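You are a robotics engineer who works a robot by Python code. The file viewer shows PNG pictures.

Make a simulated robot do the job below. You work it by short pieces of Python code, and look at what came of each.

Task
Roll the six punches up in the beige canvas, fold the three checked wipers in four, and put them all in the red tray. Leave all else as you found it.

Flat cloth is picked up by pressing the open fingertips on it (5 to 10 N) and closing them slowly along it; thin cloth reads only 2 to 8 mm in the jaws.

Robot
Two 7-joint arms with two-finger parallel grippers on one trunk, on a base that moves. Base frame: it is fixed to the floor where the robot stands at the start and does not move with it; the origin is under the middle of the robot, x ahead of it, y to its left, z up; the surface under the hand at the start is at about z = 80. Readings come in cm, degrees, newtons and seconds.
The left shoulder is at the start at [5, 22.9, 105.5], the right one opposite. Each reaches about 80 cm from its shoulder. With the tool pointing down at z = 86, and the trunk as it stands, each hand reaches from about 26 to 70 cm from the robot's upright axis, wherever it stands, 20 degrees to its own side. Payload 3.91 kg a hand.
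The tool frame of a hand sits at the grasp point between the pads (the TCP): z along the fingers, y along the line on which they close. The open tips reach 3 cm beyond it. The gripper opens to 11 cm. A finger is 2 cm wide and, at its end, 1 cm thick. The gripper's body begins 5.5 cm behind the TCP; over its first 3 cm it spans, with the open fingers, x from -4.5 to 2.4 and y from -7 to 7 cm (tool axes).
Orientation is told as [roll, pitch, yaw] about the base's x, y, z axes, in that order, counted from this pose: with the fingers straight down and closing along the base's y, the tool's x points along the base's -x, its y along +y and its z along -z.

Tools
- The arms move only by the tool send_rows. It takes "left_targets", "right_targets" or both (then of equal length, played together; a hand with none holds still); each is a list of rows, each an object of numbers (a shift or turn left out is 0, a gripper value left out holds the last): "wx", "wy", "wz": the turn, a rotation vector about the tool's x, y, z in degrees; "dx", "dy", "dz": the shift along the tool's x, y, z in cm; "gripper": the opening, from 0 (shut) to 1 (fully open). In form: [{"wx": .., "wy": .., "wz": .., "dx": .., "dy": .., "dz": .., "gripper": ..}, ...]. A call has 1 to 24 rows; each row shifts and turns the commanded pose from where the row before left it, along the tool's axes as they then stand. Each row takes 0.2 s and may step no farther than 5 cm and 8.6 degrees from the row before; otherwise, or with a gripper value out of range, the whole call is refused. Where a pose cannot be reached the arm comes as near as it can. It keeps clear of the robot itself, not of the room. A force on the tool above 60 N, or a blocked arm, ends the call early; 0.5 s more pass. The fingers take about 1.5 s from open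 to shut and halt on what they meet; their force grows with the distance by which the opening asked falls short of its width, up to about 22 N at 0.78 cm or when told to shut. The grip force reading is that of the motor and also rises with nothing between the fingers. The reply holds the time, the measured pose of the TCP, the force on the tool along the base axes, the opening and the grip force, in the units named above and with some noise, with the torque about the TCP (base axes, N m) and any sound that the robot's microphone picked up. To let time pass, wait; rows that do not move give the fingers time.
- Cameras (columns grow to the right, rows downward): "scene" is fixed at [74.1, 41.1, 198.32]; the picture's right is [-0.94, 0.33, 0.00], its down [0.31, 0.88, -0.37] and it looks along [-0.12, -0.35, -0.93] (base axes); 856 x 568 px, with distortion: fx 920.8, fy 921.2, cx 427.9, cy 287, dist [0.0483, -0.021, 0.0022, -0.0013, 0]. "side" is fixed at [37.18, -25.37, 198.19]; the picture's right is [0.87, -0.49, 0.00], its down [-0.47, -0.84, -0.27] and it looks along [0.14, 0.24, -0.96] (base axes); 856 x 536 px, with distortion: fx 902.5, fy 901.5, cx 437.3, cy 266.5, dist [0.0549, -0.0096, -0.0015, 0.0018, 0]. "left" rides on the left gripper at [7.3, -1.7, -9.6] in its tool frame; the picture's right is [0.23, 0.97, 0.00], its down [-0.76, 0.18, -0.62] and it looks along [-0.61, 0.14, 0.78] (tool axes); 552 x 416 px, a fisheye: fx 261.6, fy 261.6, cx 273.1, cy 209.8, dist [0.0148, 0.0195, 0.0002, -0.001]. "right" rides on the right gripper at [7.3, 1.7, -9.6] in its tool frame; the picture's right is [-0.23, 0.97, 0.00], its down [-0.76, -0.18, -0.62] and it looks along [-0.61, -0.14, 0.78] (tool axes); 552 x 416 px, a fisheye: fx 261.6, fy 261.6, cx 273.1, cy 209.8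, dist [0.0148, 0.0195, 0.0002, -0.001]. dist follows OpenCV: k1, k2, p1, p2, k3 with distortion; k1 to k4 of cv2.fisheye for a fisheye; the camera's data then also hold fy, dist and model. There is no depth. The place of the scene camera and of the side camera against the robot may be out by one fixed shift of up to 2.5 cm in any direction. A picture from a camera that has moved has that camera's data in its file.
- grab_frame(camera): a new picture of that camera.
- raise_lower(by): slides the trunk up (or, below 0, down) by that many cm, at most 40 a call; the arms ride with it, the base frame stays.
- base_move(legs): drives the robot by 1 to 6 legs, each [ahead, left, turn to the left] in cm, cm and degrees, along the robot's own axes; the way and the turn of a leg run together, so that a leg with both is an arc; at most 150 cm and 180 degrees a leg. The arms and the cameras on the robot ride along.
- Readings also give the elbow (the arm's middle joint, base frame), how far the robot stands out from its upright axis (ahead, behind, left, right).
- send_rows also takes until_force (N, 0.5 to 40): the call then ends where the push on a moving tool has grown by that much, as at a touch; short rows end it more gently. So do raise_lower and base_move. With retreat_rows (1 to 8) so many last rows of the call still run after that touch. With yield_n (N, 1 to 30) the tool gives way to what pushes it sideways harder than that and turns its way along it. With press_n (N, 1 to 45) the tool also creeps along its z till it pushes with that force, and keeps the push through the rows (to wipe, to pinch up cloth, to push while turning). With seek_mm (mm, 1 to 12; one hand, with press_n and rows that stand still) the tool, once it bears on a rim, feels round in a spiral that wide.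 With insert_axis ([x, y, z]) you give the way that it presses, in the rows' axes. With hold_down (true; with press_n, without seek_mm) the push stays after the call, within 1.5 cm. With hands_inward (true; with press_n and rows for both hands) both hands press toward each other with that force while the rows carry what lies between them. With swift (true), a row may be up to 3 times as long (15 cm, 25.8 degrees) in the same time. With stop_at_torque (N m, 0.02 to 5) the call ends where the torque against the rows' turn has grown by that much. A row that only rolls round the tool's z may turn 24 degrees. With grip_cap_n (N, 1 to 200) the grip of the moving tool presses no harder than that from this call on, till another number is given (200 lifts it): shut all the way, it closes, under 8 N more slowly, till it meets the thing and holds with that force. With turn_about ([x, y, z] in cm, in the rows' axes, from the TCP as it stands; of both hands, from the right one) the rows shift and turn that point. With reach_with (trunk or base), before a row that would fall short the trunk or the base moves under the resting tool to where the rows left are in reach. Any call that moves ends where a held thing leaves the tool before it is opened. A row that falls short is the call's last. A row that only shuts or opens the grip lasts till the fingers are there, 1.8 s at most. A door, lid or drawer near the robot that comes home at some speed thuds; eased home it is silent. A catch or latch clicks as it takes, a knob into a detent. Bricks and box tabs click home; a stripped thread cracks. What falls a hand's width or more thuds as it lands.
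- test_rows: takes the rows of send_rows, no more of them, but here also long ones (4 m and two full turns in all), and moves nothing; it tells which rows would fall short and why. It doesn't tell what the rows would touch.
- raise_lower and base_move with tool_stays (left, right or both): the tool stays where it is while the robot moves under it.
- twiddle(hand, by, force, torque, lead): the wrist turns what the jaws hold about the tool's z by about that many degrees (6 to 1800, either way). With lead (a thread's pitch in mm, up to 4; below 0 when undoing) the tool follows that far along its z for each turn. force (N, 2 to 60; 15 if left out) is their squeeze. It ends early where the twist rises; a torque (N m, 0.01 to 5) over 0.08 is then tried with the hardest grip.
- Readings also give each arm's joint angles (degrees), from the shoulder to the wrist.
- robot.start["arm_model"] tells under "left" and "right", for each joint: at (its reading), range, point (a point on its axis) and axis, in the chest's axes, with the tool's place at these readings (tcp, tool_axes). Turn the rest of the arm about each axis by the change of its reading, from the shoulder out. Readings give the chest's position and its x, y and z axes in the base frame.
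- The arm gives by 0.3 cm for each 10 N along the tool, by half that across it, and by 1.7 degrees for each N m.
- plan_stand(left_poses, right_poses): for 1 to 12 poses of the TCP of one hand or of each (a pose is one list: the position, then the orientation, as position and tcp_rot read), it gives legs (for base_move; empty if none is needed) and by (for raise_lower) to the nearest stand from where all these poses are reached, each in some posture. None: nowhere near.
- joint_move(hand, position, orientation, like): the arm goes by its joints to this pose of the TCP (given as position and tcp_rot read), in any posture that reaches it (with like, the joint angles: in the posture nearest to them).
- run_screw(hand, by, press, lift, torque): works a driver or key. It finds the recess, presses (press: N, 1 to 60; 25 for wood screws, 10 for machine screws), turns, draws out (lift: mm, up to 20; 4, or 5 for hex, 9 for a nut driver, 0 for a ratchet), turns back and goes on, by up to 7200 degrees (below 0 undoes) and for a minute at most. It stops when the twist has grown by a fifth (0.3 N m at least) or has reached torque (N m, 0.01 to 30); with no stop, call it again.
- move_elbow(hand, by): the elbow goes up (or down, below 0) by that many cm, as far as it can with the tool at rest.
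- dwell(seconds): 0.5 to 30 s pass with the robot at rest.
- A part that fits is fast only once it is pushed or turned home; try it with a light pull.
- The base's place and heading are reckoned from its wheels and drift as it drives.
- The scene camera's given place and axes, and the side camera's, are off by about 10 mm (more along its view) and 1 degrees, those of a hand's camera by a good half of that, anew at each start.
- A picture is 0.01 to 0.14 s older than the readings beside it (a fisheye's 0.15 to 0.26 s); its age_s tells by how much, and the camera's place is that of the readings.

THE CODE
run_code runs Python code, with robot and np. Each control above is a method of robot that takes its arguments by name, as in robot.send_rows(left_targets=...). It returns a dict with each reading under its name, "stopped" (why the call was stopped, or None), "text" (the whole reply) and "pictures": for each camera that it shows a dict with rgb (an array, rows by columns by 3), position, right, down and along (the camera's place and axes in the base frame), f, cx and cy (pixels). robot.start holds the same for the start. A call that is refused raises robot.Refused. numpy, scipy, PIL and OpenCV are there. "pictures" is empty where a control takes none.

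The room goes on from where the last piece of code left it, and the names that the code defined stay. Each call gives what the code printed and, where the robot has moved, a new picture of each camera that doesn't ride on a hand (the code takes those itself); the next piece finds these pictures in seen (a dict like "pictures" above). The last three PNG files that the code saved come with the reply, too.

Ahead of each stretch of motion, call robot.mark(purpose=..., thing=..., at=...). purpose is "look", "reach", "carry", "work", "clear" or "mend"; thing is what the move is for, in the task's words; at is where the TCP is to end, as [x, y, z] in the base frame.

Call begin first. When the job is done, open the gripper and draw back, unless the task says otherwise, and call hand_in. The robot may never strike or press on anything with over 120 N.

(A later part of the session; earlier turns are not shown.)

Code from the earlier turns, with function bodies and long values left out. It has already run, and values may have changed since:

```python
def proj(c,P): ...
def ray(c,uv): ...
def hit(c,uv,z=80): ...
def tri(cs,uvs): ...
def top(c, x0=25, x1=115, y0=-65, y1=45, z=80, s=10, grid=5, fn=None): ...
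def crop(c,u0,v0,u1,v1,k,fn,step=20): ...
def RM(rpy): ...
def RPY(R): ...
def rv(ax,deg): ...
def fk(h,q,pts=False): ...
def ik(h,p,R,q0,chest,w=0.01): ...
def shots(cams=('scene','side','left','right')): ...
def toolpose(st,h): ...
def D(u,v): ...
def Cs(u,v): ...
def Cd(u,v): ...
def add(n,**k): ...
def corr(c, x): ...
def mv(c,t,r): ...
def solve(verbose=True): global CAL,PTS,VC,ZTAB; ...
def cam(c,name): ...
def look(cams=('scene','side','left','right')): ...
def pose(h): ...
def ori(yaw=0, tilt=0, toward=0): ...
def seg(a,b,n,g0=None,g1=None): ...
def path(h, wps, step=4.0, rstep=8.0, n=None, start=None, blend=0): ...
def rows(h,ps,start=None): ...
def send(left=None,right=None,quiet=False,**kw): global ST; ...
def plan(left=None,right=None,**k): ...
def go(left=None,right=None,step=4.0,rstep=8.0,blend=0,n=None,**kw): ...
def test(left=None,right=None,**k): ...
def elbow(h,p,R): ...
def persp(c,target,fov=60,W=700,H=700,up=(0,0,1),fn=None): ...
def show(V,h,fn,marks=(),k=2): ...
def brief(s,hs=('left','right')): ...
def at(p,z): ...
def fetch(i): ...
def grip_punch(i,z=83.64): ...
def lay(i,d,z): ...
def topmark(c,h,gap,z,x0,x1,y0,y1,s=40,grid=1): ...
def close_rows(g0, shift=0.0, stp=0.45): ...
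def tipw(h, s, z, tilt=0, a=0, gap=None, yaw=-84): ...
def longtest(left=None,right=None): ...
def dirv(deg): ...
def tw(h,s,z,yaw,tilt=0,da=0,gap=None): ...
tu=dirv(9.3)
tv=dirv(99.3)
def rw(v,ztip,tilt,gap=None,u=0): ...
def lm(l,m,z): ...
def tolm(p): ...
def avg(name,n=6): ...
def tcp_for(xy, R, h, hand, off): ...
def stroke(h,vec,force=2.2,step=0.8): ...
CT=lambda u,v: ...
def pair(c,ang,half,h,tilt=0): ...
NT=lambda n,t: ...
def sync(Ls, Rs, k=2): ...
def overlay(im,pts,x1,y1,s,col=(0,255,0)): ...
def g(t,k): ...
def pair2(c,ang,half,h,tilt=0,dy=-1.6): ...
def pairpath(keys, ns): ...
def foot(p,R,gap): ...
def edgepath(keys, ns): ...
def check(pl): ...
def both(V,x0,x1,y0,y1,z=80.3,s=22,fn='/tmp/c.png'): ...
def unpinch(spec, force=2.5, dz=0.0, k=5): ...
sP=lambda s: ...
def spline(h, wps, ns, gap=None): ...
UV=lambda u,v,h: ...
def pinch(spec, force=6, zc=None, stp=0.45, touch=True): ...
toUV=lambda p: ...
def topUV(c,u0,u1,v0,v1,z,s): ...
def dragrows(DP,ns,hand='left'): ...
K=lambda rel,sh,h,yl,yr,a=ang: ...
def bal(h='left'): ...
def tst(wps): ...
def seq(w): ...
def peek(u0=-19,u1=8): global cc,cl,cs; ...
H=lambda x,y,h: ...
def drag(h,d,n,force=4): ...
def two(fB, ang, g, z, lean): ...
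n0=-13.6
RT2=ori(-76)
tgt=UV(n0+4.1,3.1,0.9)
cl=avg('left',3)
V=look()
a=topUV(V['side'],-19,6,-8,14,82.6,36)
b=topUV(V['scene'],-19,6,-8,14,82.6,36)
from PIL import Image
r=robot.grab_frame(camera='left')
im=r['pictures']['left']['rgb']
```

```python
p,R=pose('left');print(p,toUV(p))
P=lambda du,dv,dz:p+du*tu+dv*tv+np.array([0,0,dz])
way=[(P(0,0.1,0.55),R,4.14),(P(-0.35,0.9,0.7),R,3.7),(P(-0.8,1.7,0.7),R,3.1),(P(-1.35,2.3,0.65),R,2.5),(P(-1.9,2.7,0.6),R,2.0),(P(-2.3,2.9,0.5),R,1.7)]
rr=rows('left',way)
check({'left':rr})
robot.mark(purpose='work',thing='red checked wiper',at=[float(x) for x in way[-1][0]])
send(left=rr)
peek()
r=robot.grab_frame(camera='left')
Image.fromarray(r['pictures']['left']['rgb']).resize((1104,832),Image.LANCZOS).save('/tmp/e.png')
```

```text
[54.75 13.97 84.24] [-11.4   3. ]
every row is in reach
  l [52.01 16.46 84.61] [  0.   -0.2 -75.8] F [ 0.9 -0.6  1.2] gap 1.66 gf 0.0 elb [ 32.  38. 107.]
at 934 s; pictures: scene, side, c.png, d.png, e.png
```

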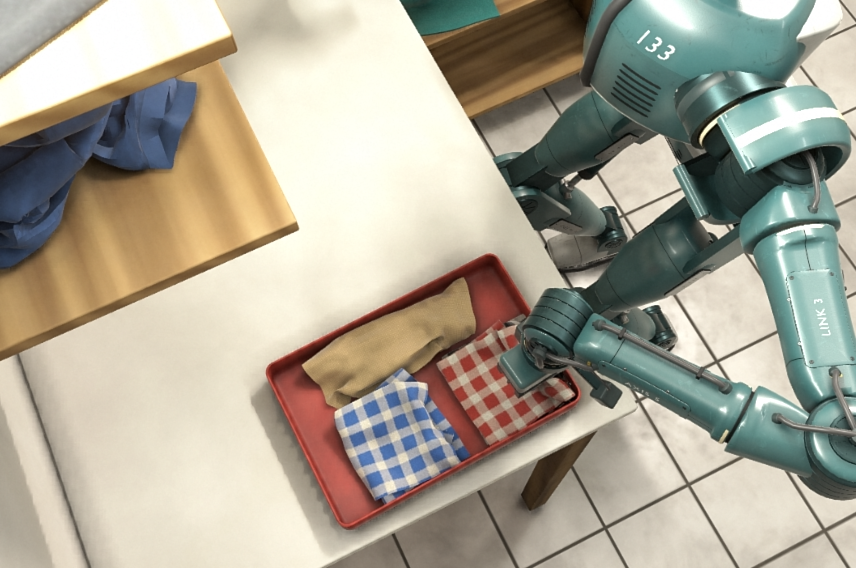

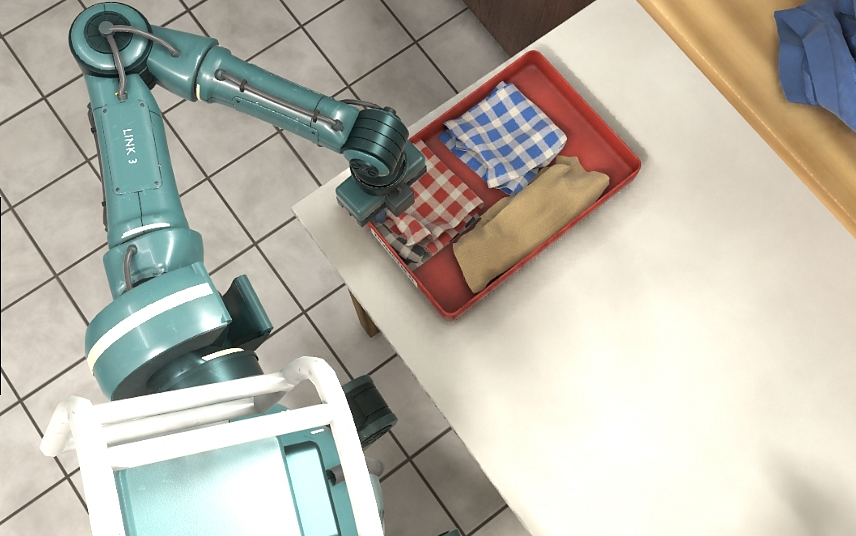

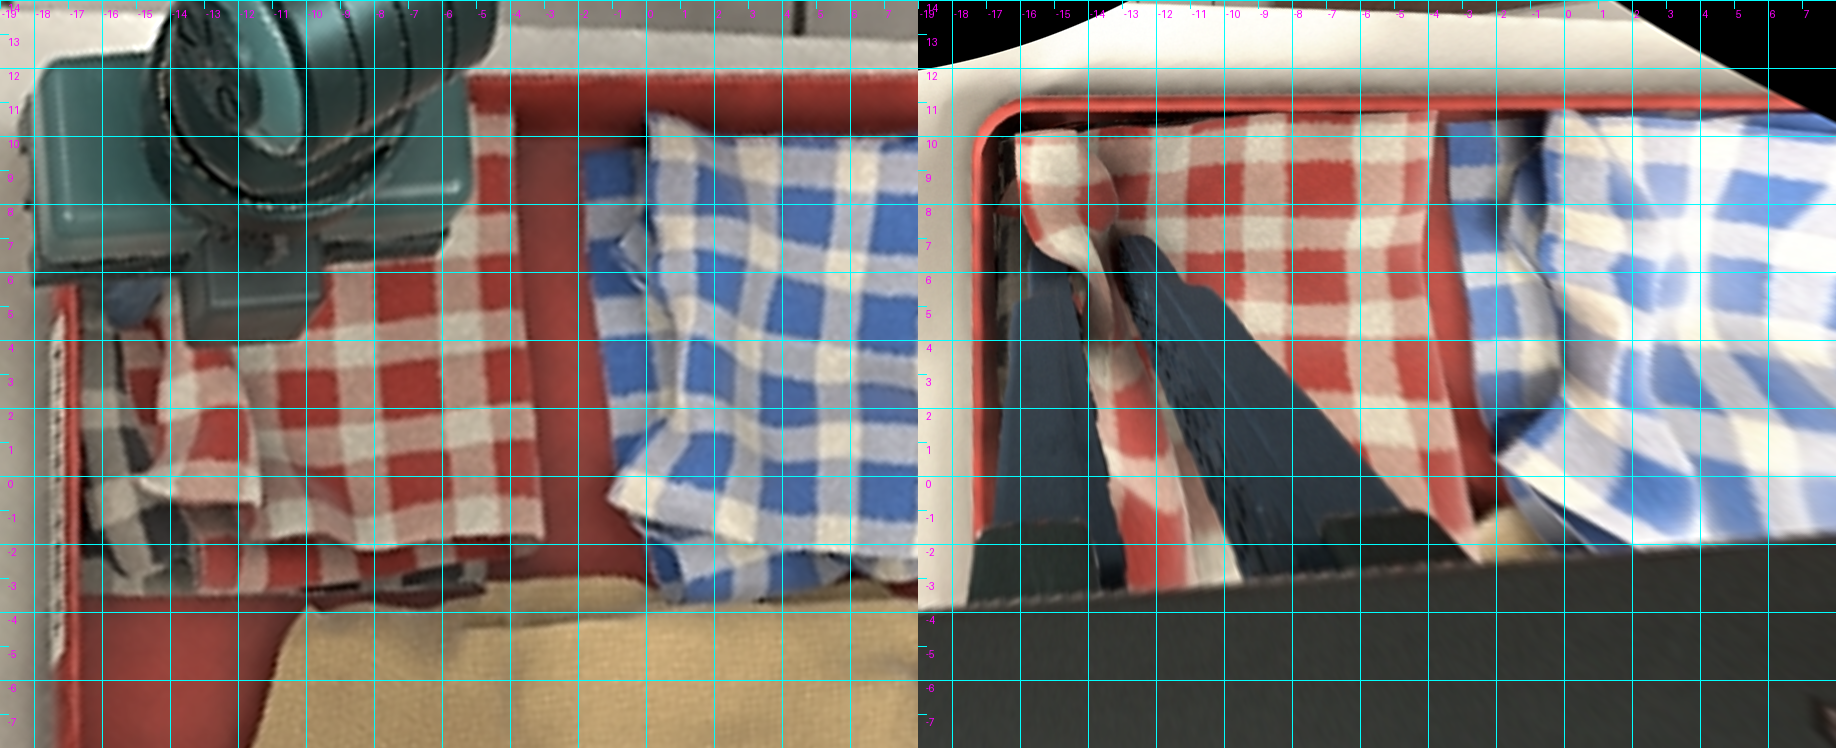

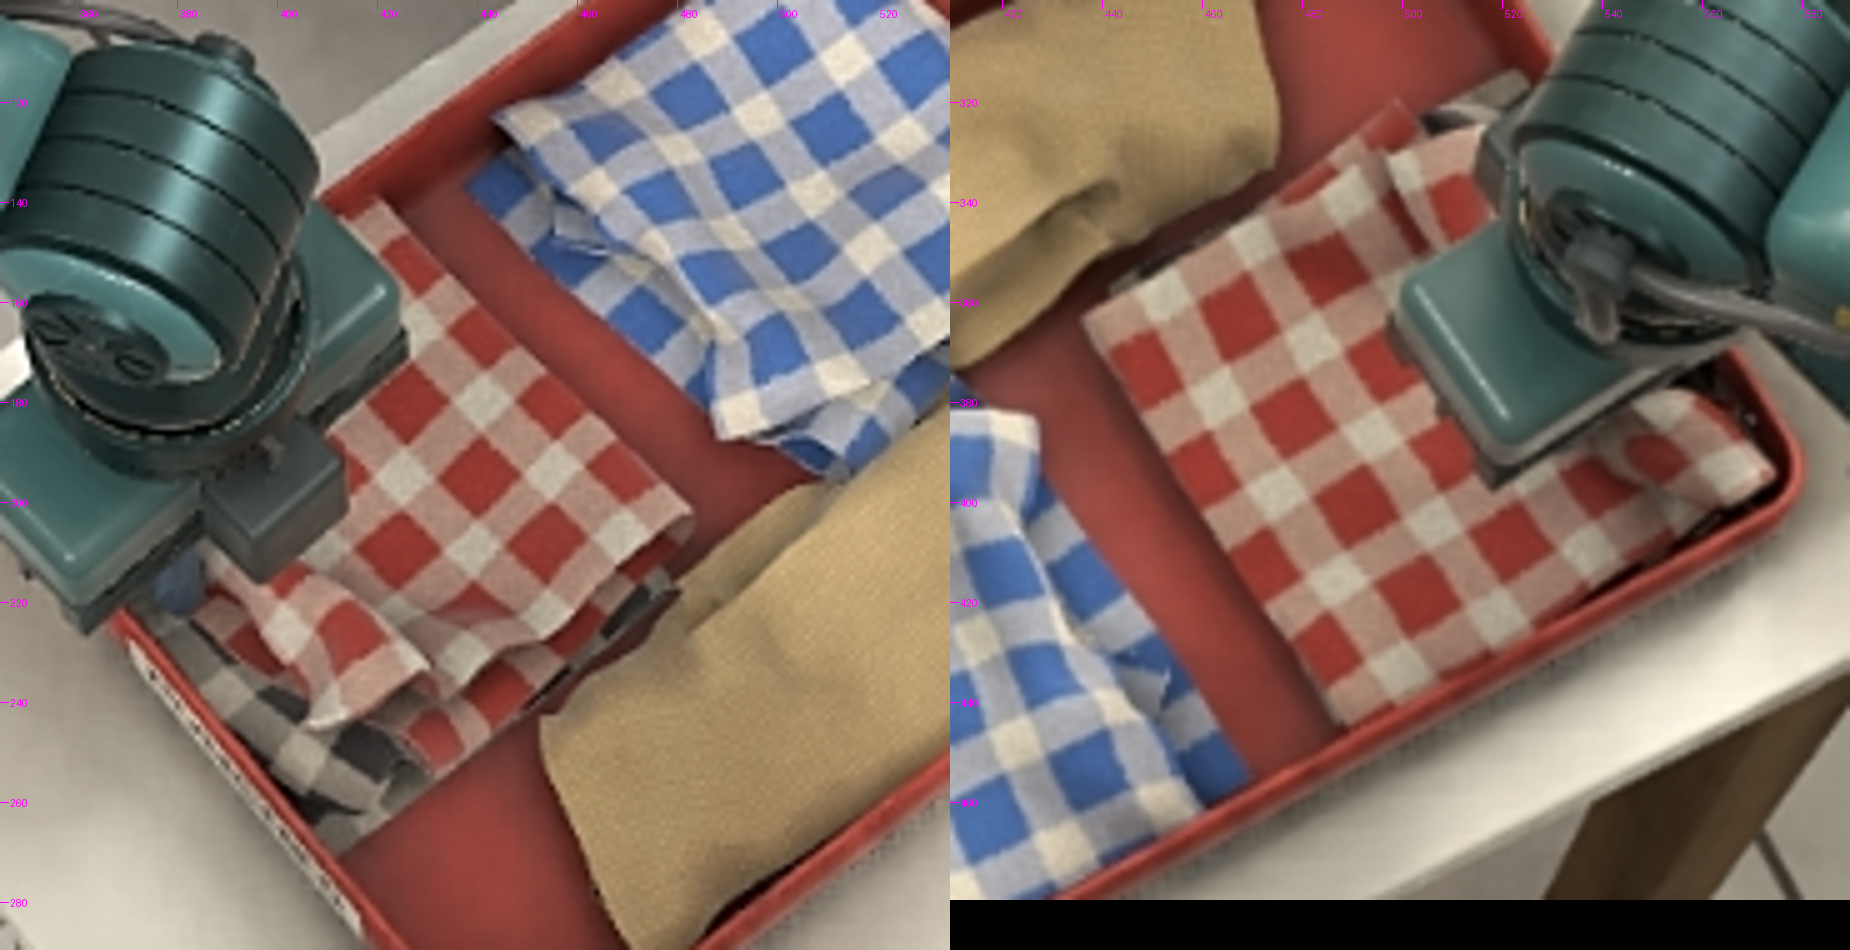

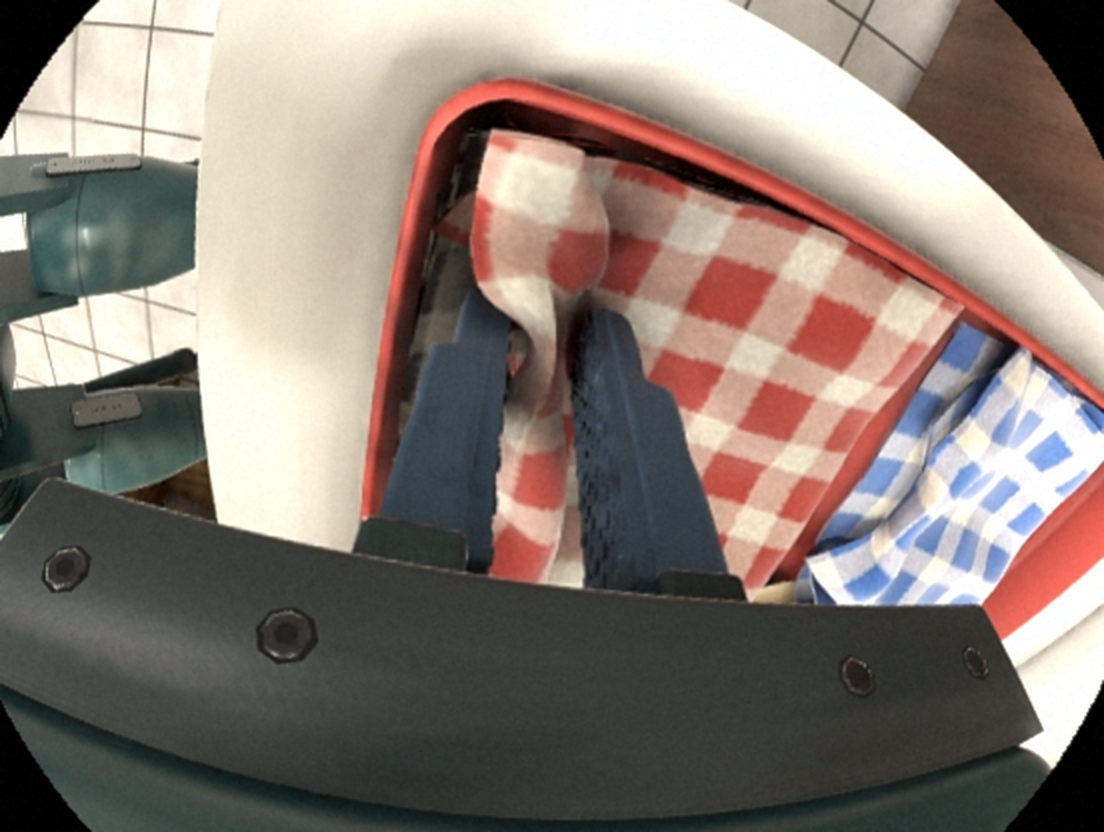

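```python
p,R=pose('left');print(p,toUV(p))
P=lambda du,dv,dz:p+du*tu+dv*tv+np.array([0,0,dz])
way=[(P(0.1,0,0.8),R,2.0),(P(0.1,0,1.7),R,2.2),(P(-0.15,0,2.2),R,2.4),(P(-1.1,0,2.25),R,2.8),(P(-2.4,0,2.3),R,3.2),(P(-3.8,0,2.6),R,3.6),(P(-5,0,3.6),R,4.0),(P(-5.6,0,5.2),R,4.4)]
rr=rows('left',way)
check({'left':rr})
robot.mark(purpose='work',thing='red checked wiper',at=[float(x) for x in way[-1][0]])
send(left=rr)
peek()
r=robot.grab_frame(camera='left')
Image.fromarray(r['pictures']['left']['rgb']).resize((1104,832),Image.LANCZOS).save('/tmp/e.png')
```

```text
[52.01 16.46 84.61] [-13.7   5.9]
every row is in reach
  l [46.42 15.56 89.79] [  0.1  -0.1 -76.1] F [-0.4 -0.5 -0.4] gap 4.4 gf 0.1 elb [ 28.  39. 107.]
at 936 s; pictures: scene, side, c.png, d.png, e.png
```

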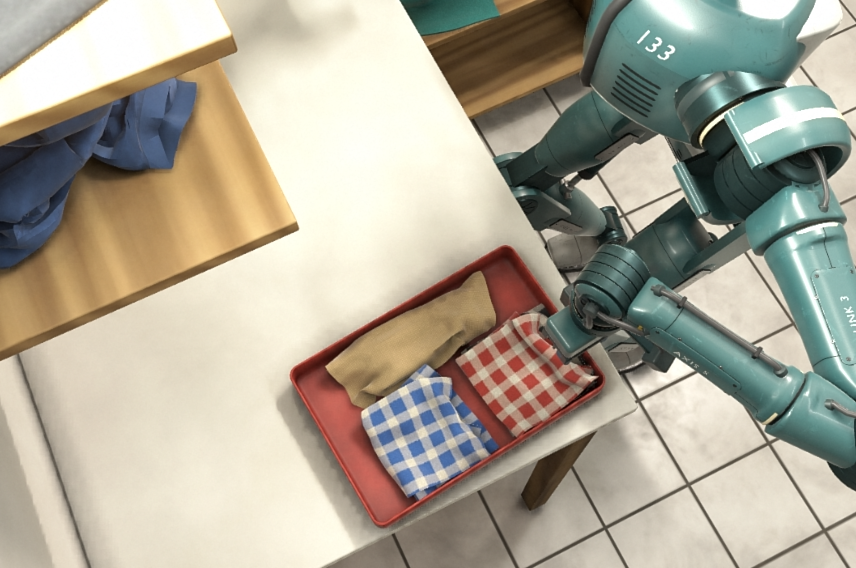

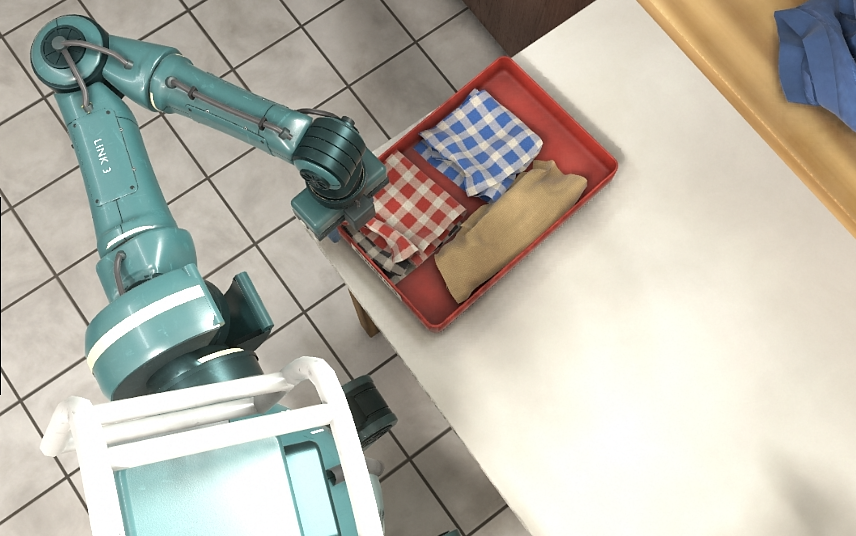

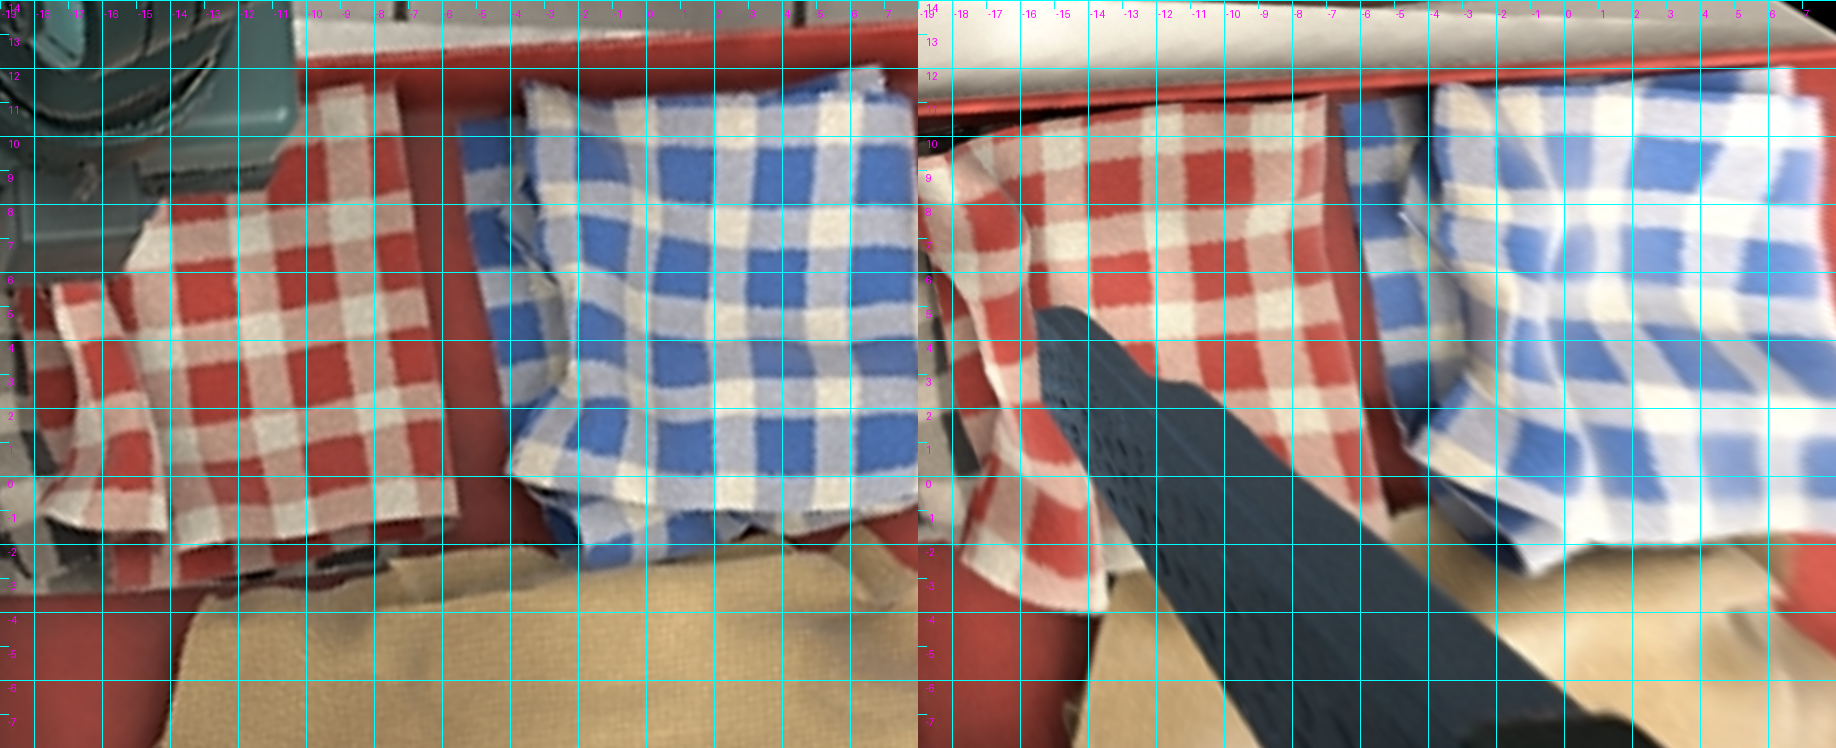

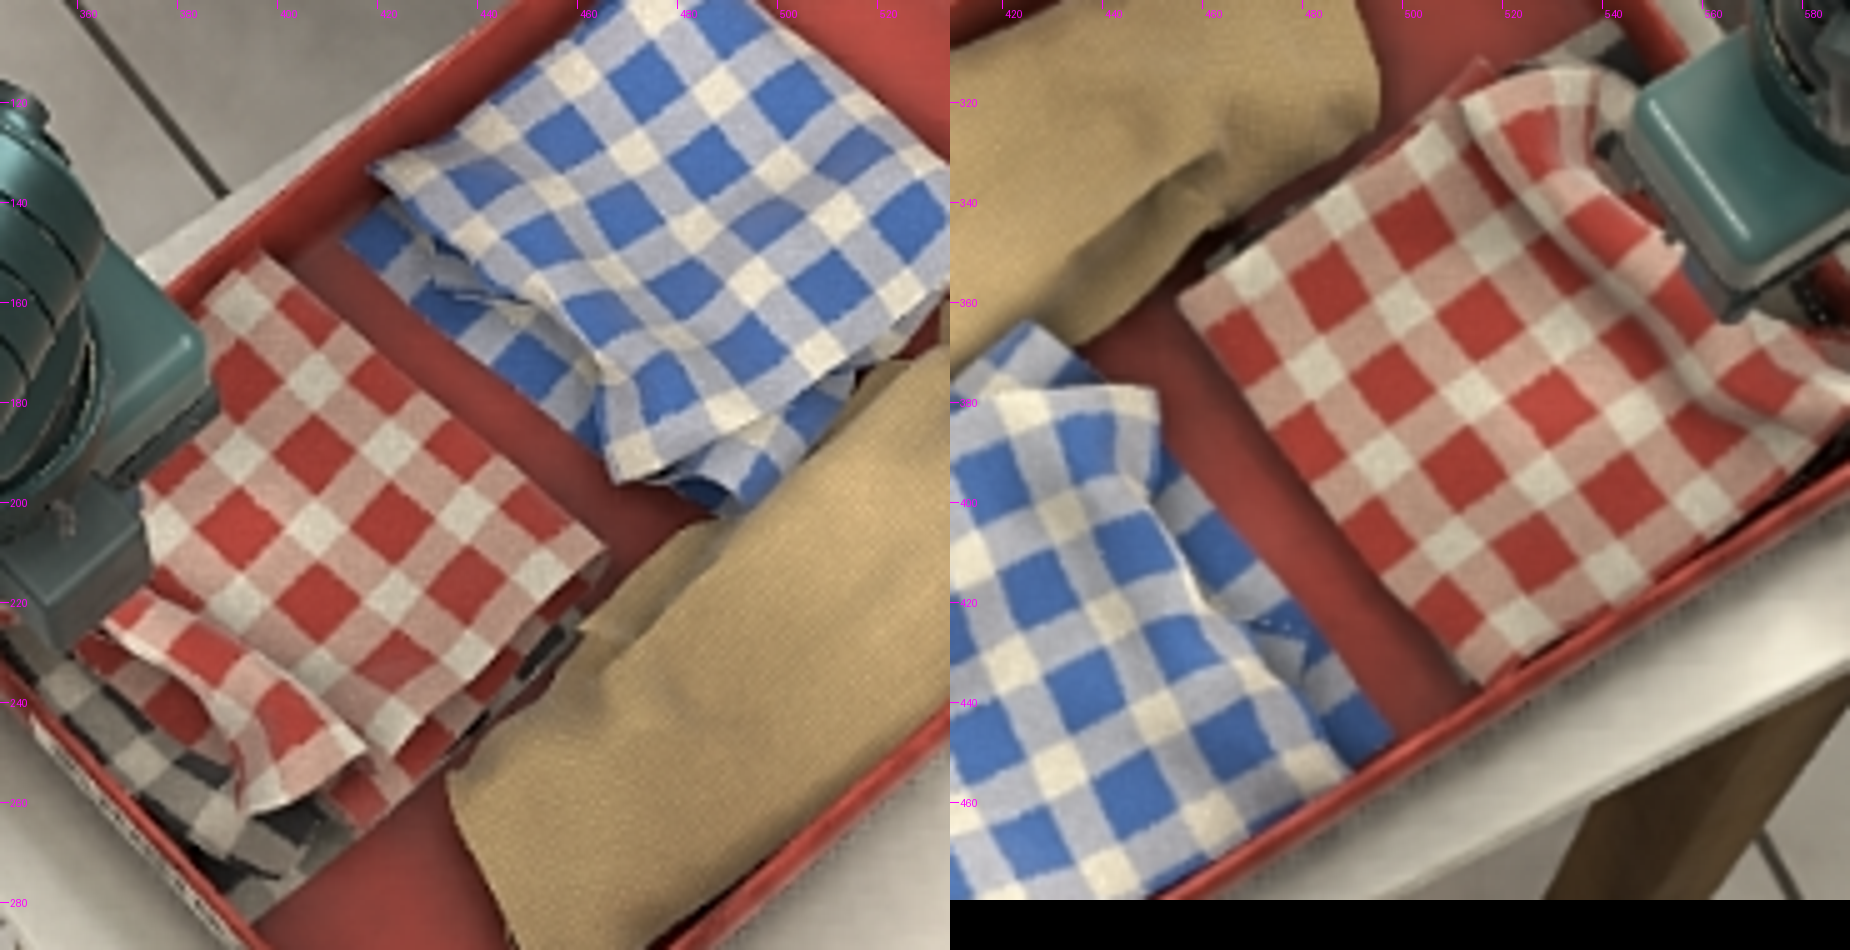

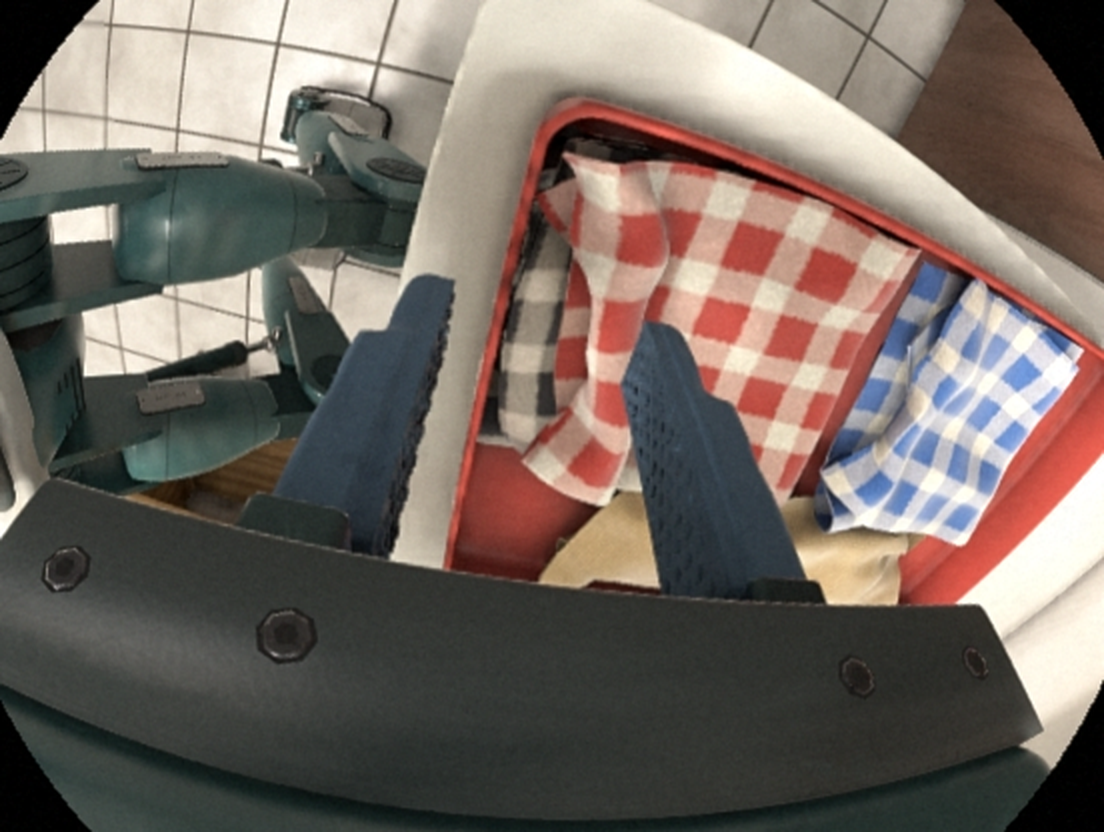

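```python
s0={k:cam(robot.start['pictures'][k],k) for k in ('scene','side')}
now={k:avg(k,5) for k in ('scene','side')}
for k in ('scene','side'):
    print(k,np.round(s0[k]['position'],2),np.round(now[k]['position'],2))
A=np.hstack([top(s0['side'],42,90,-5,32,z=83.2,s=20),top(now['side'],42,90,-5,32,z=83.2,s=20)])
Image.fromarray(A).save('/tmp/c.png')
B=np.hstack([top(s0['scene'],42,90,-5,32,z=83.2,s=20),top(now['scene'],42,90,-5,32,z=83.2,s=20)])
Image.fromarray(B).save('/tmp/d.png')
Image.fromarray(np.hstack([s0['scene']['rgb'],s0['side']['rgb'][:536].repeat(1,0) if False else np.pad(s0['side']['rgb'],((0,32),(0,0),(0,0)))])).save('/tmp/e.png')
```

```text
scene [ 73.75  42.26 197.68] [ 73.76  42.26 197.68]
side [ 36.84 -23.72 197.07] [ 36.85 -23.72 197.07]
at 936 s; pictures: c.png, d.png, e.png
```

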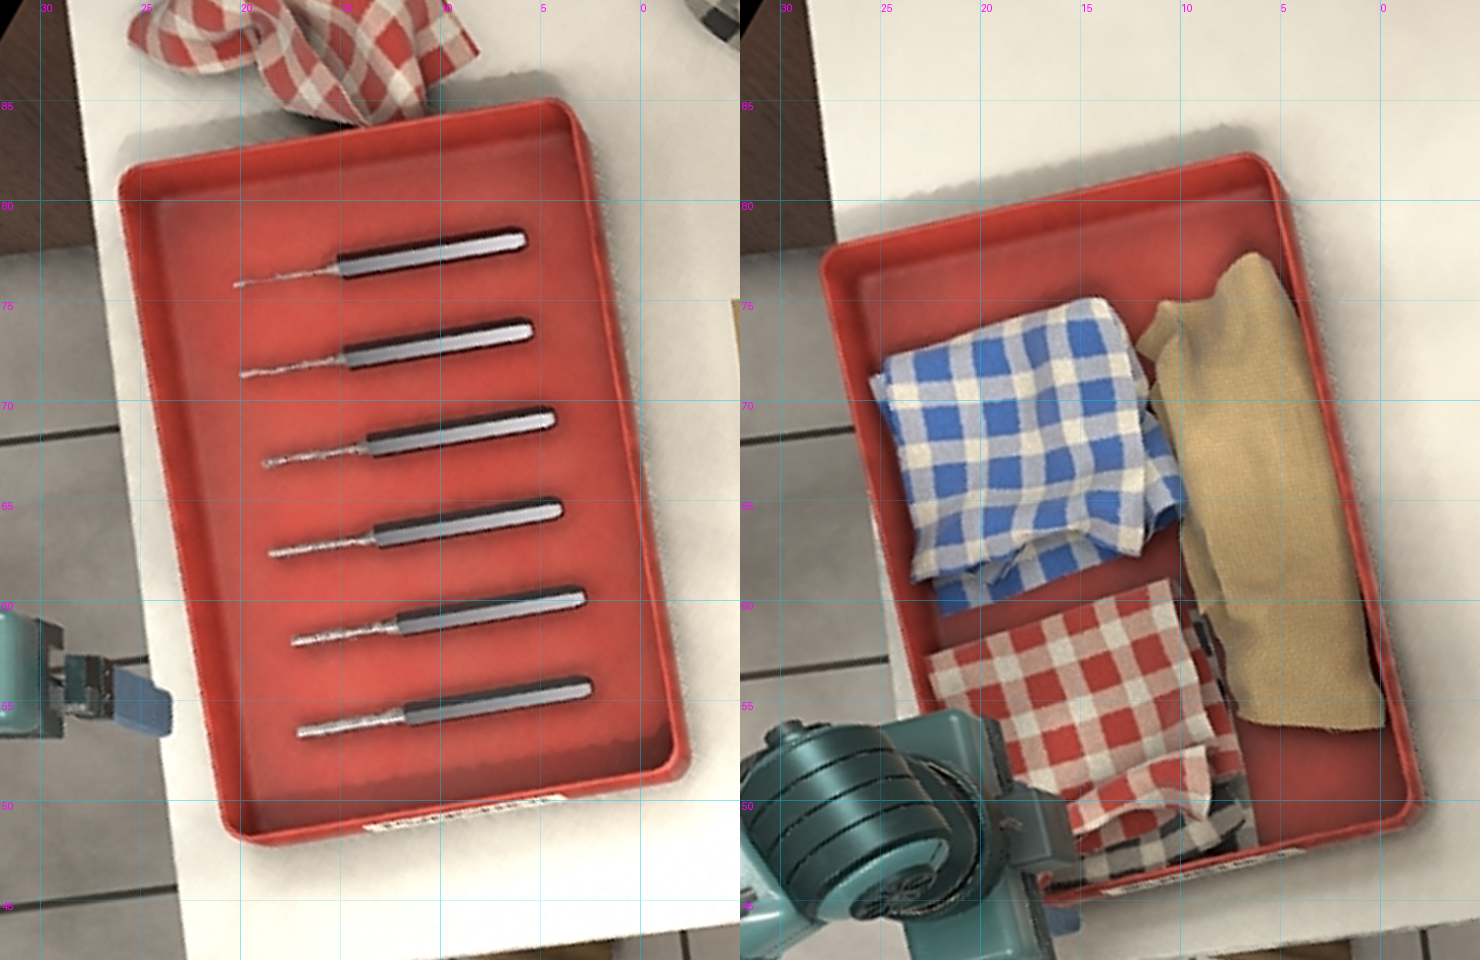

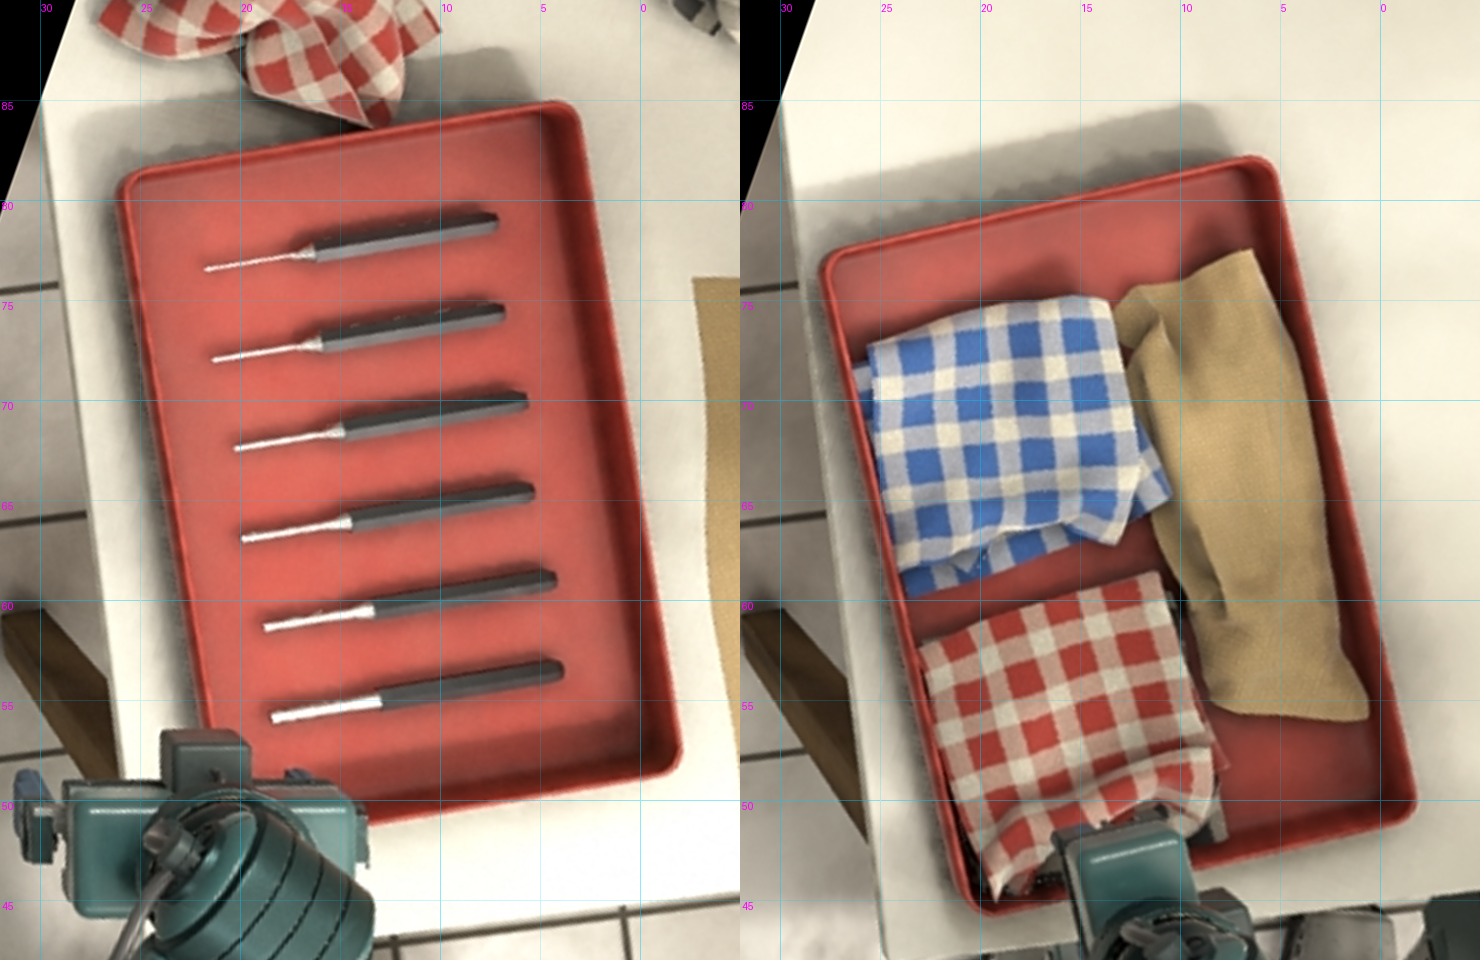

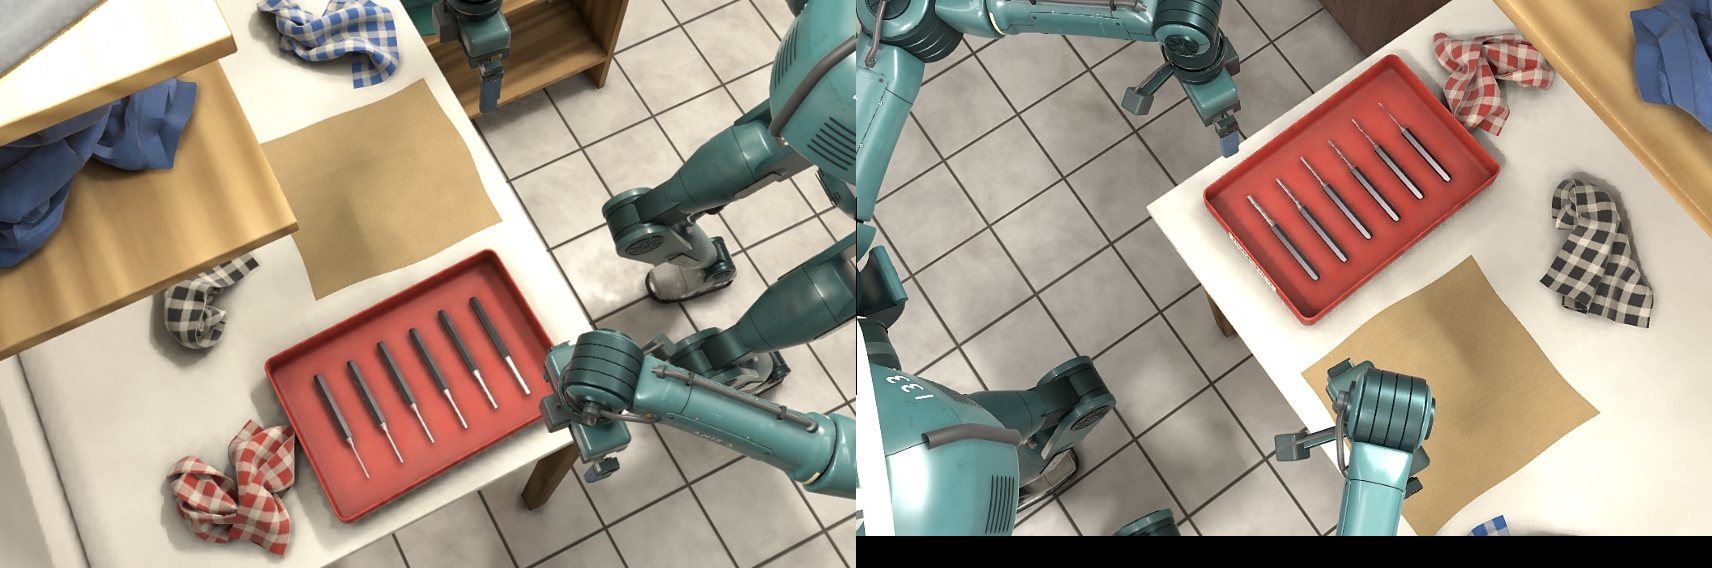

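```python
cl=avg('left',4)
a=top(cl,38,64,2,26,z=83.4,s=36,grid=1)
b=top(cl,38,64,2,26,z=81.4,s=36,grid=1)
Image.fromarray(np.hstack([a,b])).save('/tmp/c.png')
a=top(now['scene'],38,64,2,26,z=82.4,s=36,grid=1)
b=top(now['side'],38,64,2,26,z=82.4,s=36,grid=1)
Image.fromarray(np.hstack([a,b])).save('/tmp/d.png')
print(cl['position'],pose('left'))
```

```text
[43.7  20.83 97.75] (array([46.42, 15.56, 89.79]), array([[-0.24,  0.97,  0.  ],
       [ 0.97,  0.24, -0.  ],
       [-0.  ,  0.  , -1.  ]]))
at 936 s; pictures: c.png, d.png
```

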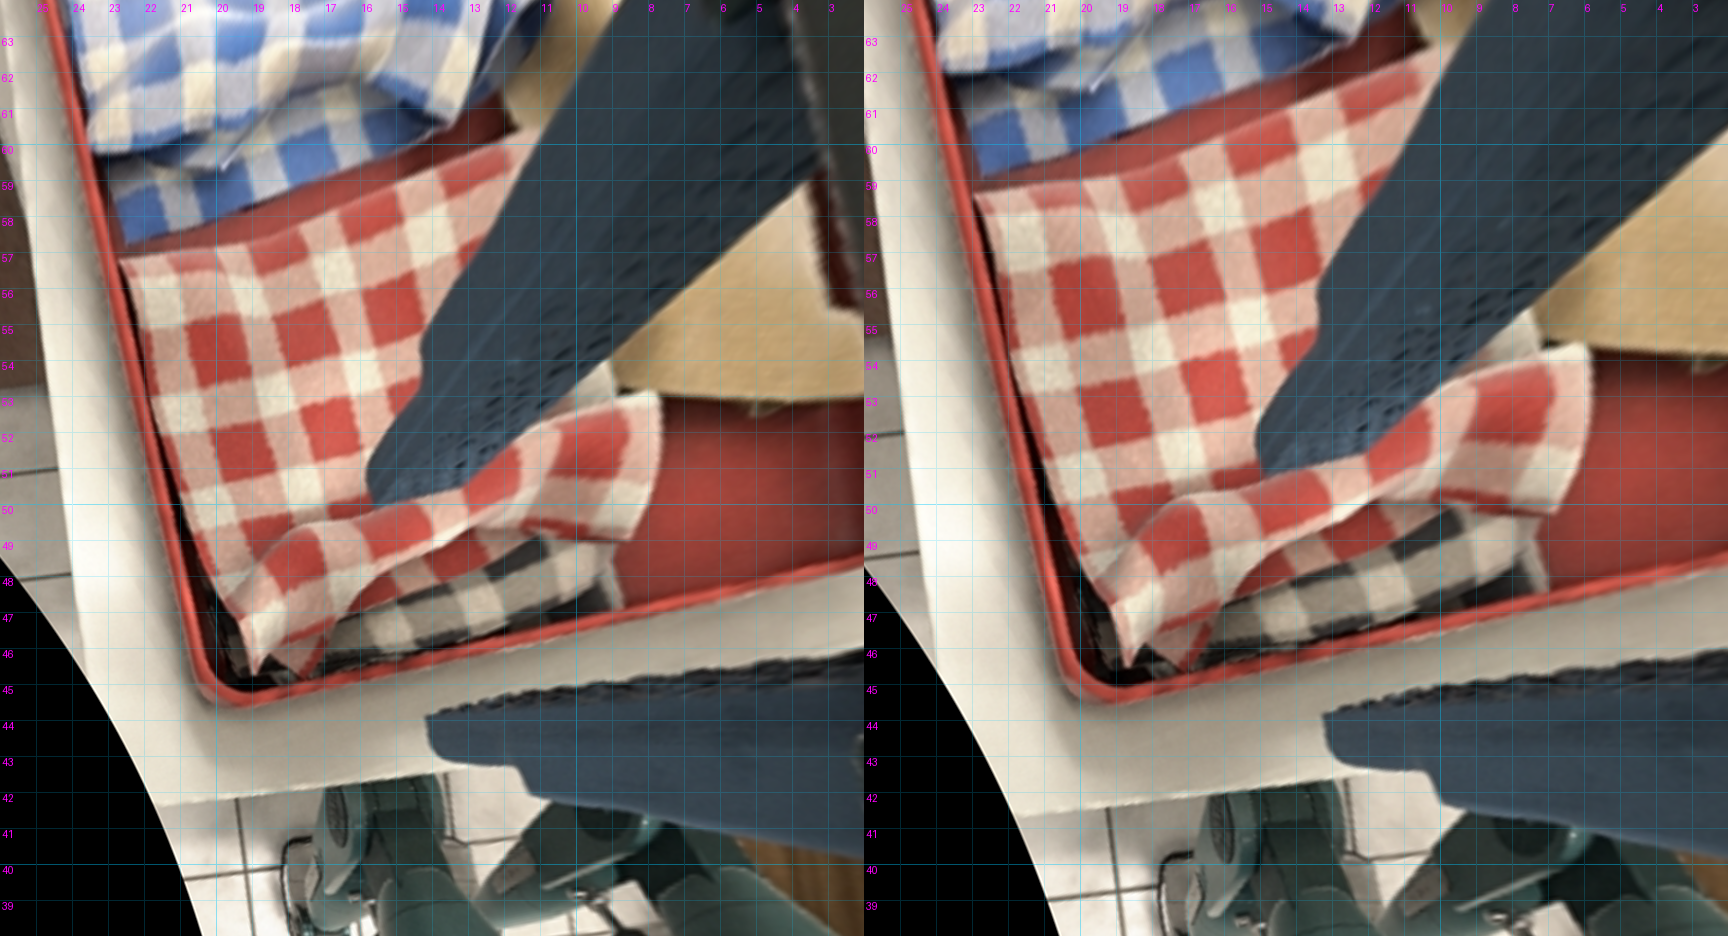

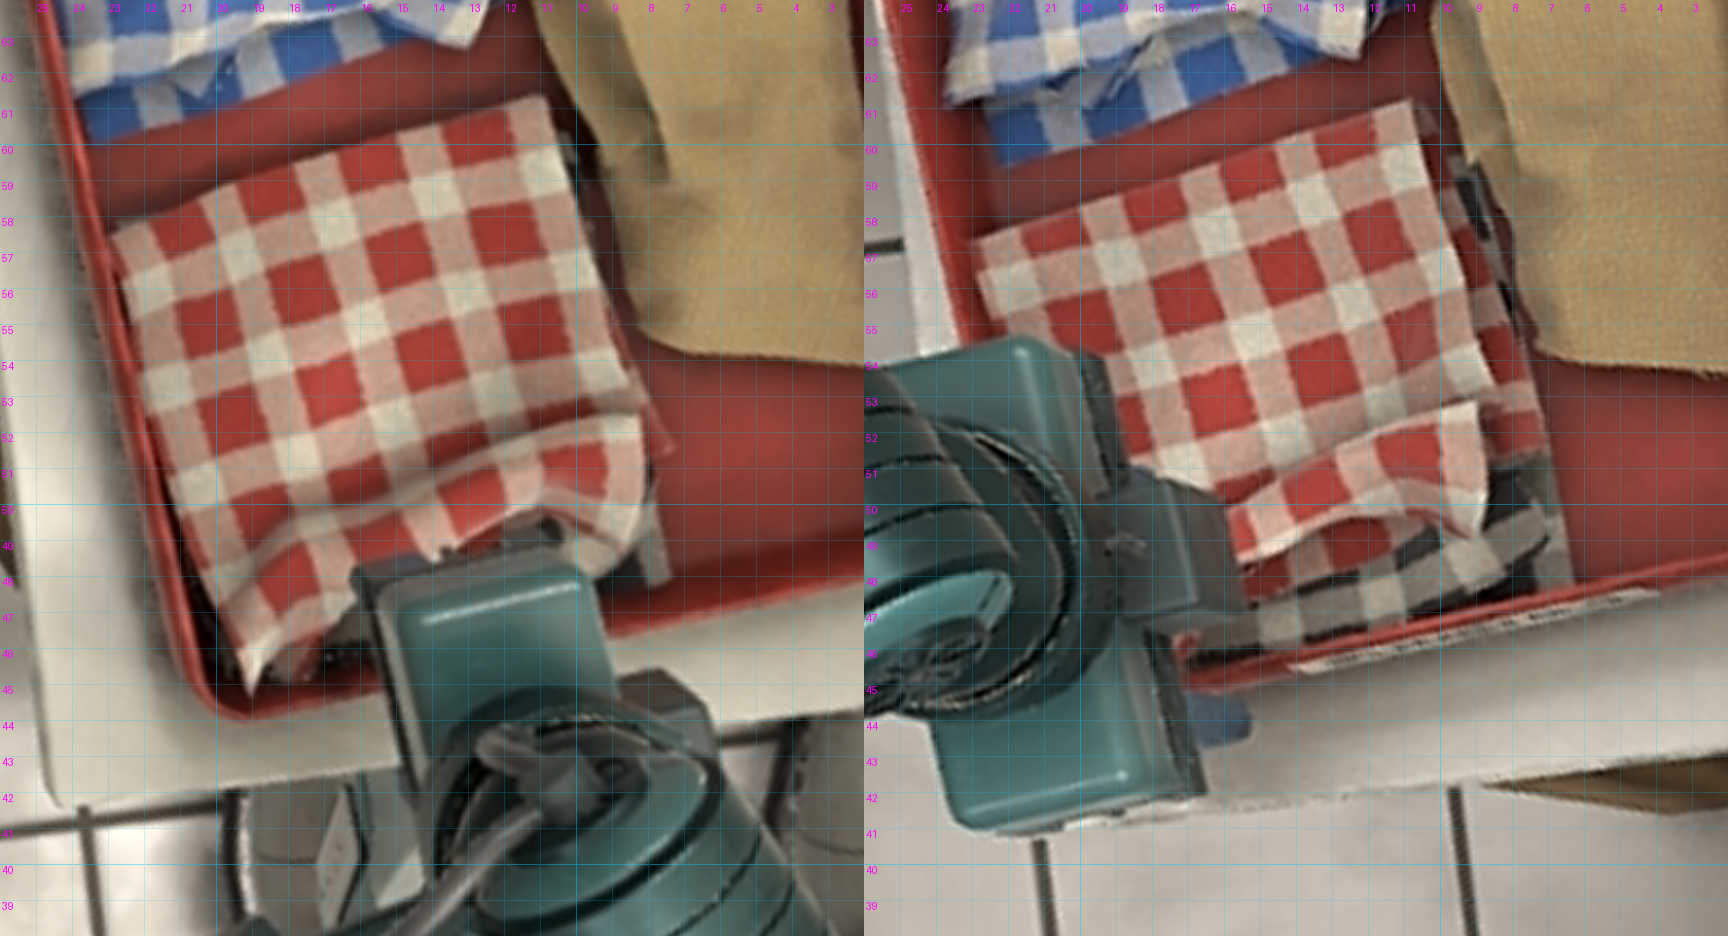

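```python
a13=np.array([np.cos(np.radians(12.6)),np.sin(np.radians(12.6)),0])
face=np.array([44.75,13.7,0]);pc=face+3.85*a13
R1=ori(-77.4)
p,R=pose('left')
way=[(at((p[:2]*.6+pc[:2]*.4),89.0),R,6.0),(at((p[:2]*.15+pc[:2]*.85),88.0),R1,7.4),(at(pc[:2],87.0),R1,7.7),(at(pc[:2],86.0),R1,7.7),(at(pc[:2],85.35),R1,7.7)]
rr=rows('left',way)
check({'left':rr})
robot.mark(purpose='mend',thing='red tray',at=[float(pc[0]+3.8),float(pc[1]),85.35])
send(left=rr,until_force=3)
cl=avg('left',3)
Image.fromarray(top(cl,38,64,2,26,z=83.4,s=30,grid=1)).save('/tmp/c.png')
```

```text
every row is in reach
  l [48.55 14.56 85.32] [  0.    0.1 -77.3] F [-0.4 -0.3  0.1] gap 7.7 gf 0.1 elb [ 31.  39. 107.]
at 939 s; pictures: scene, side, c.png
```

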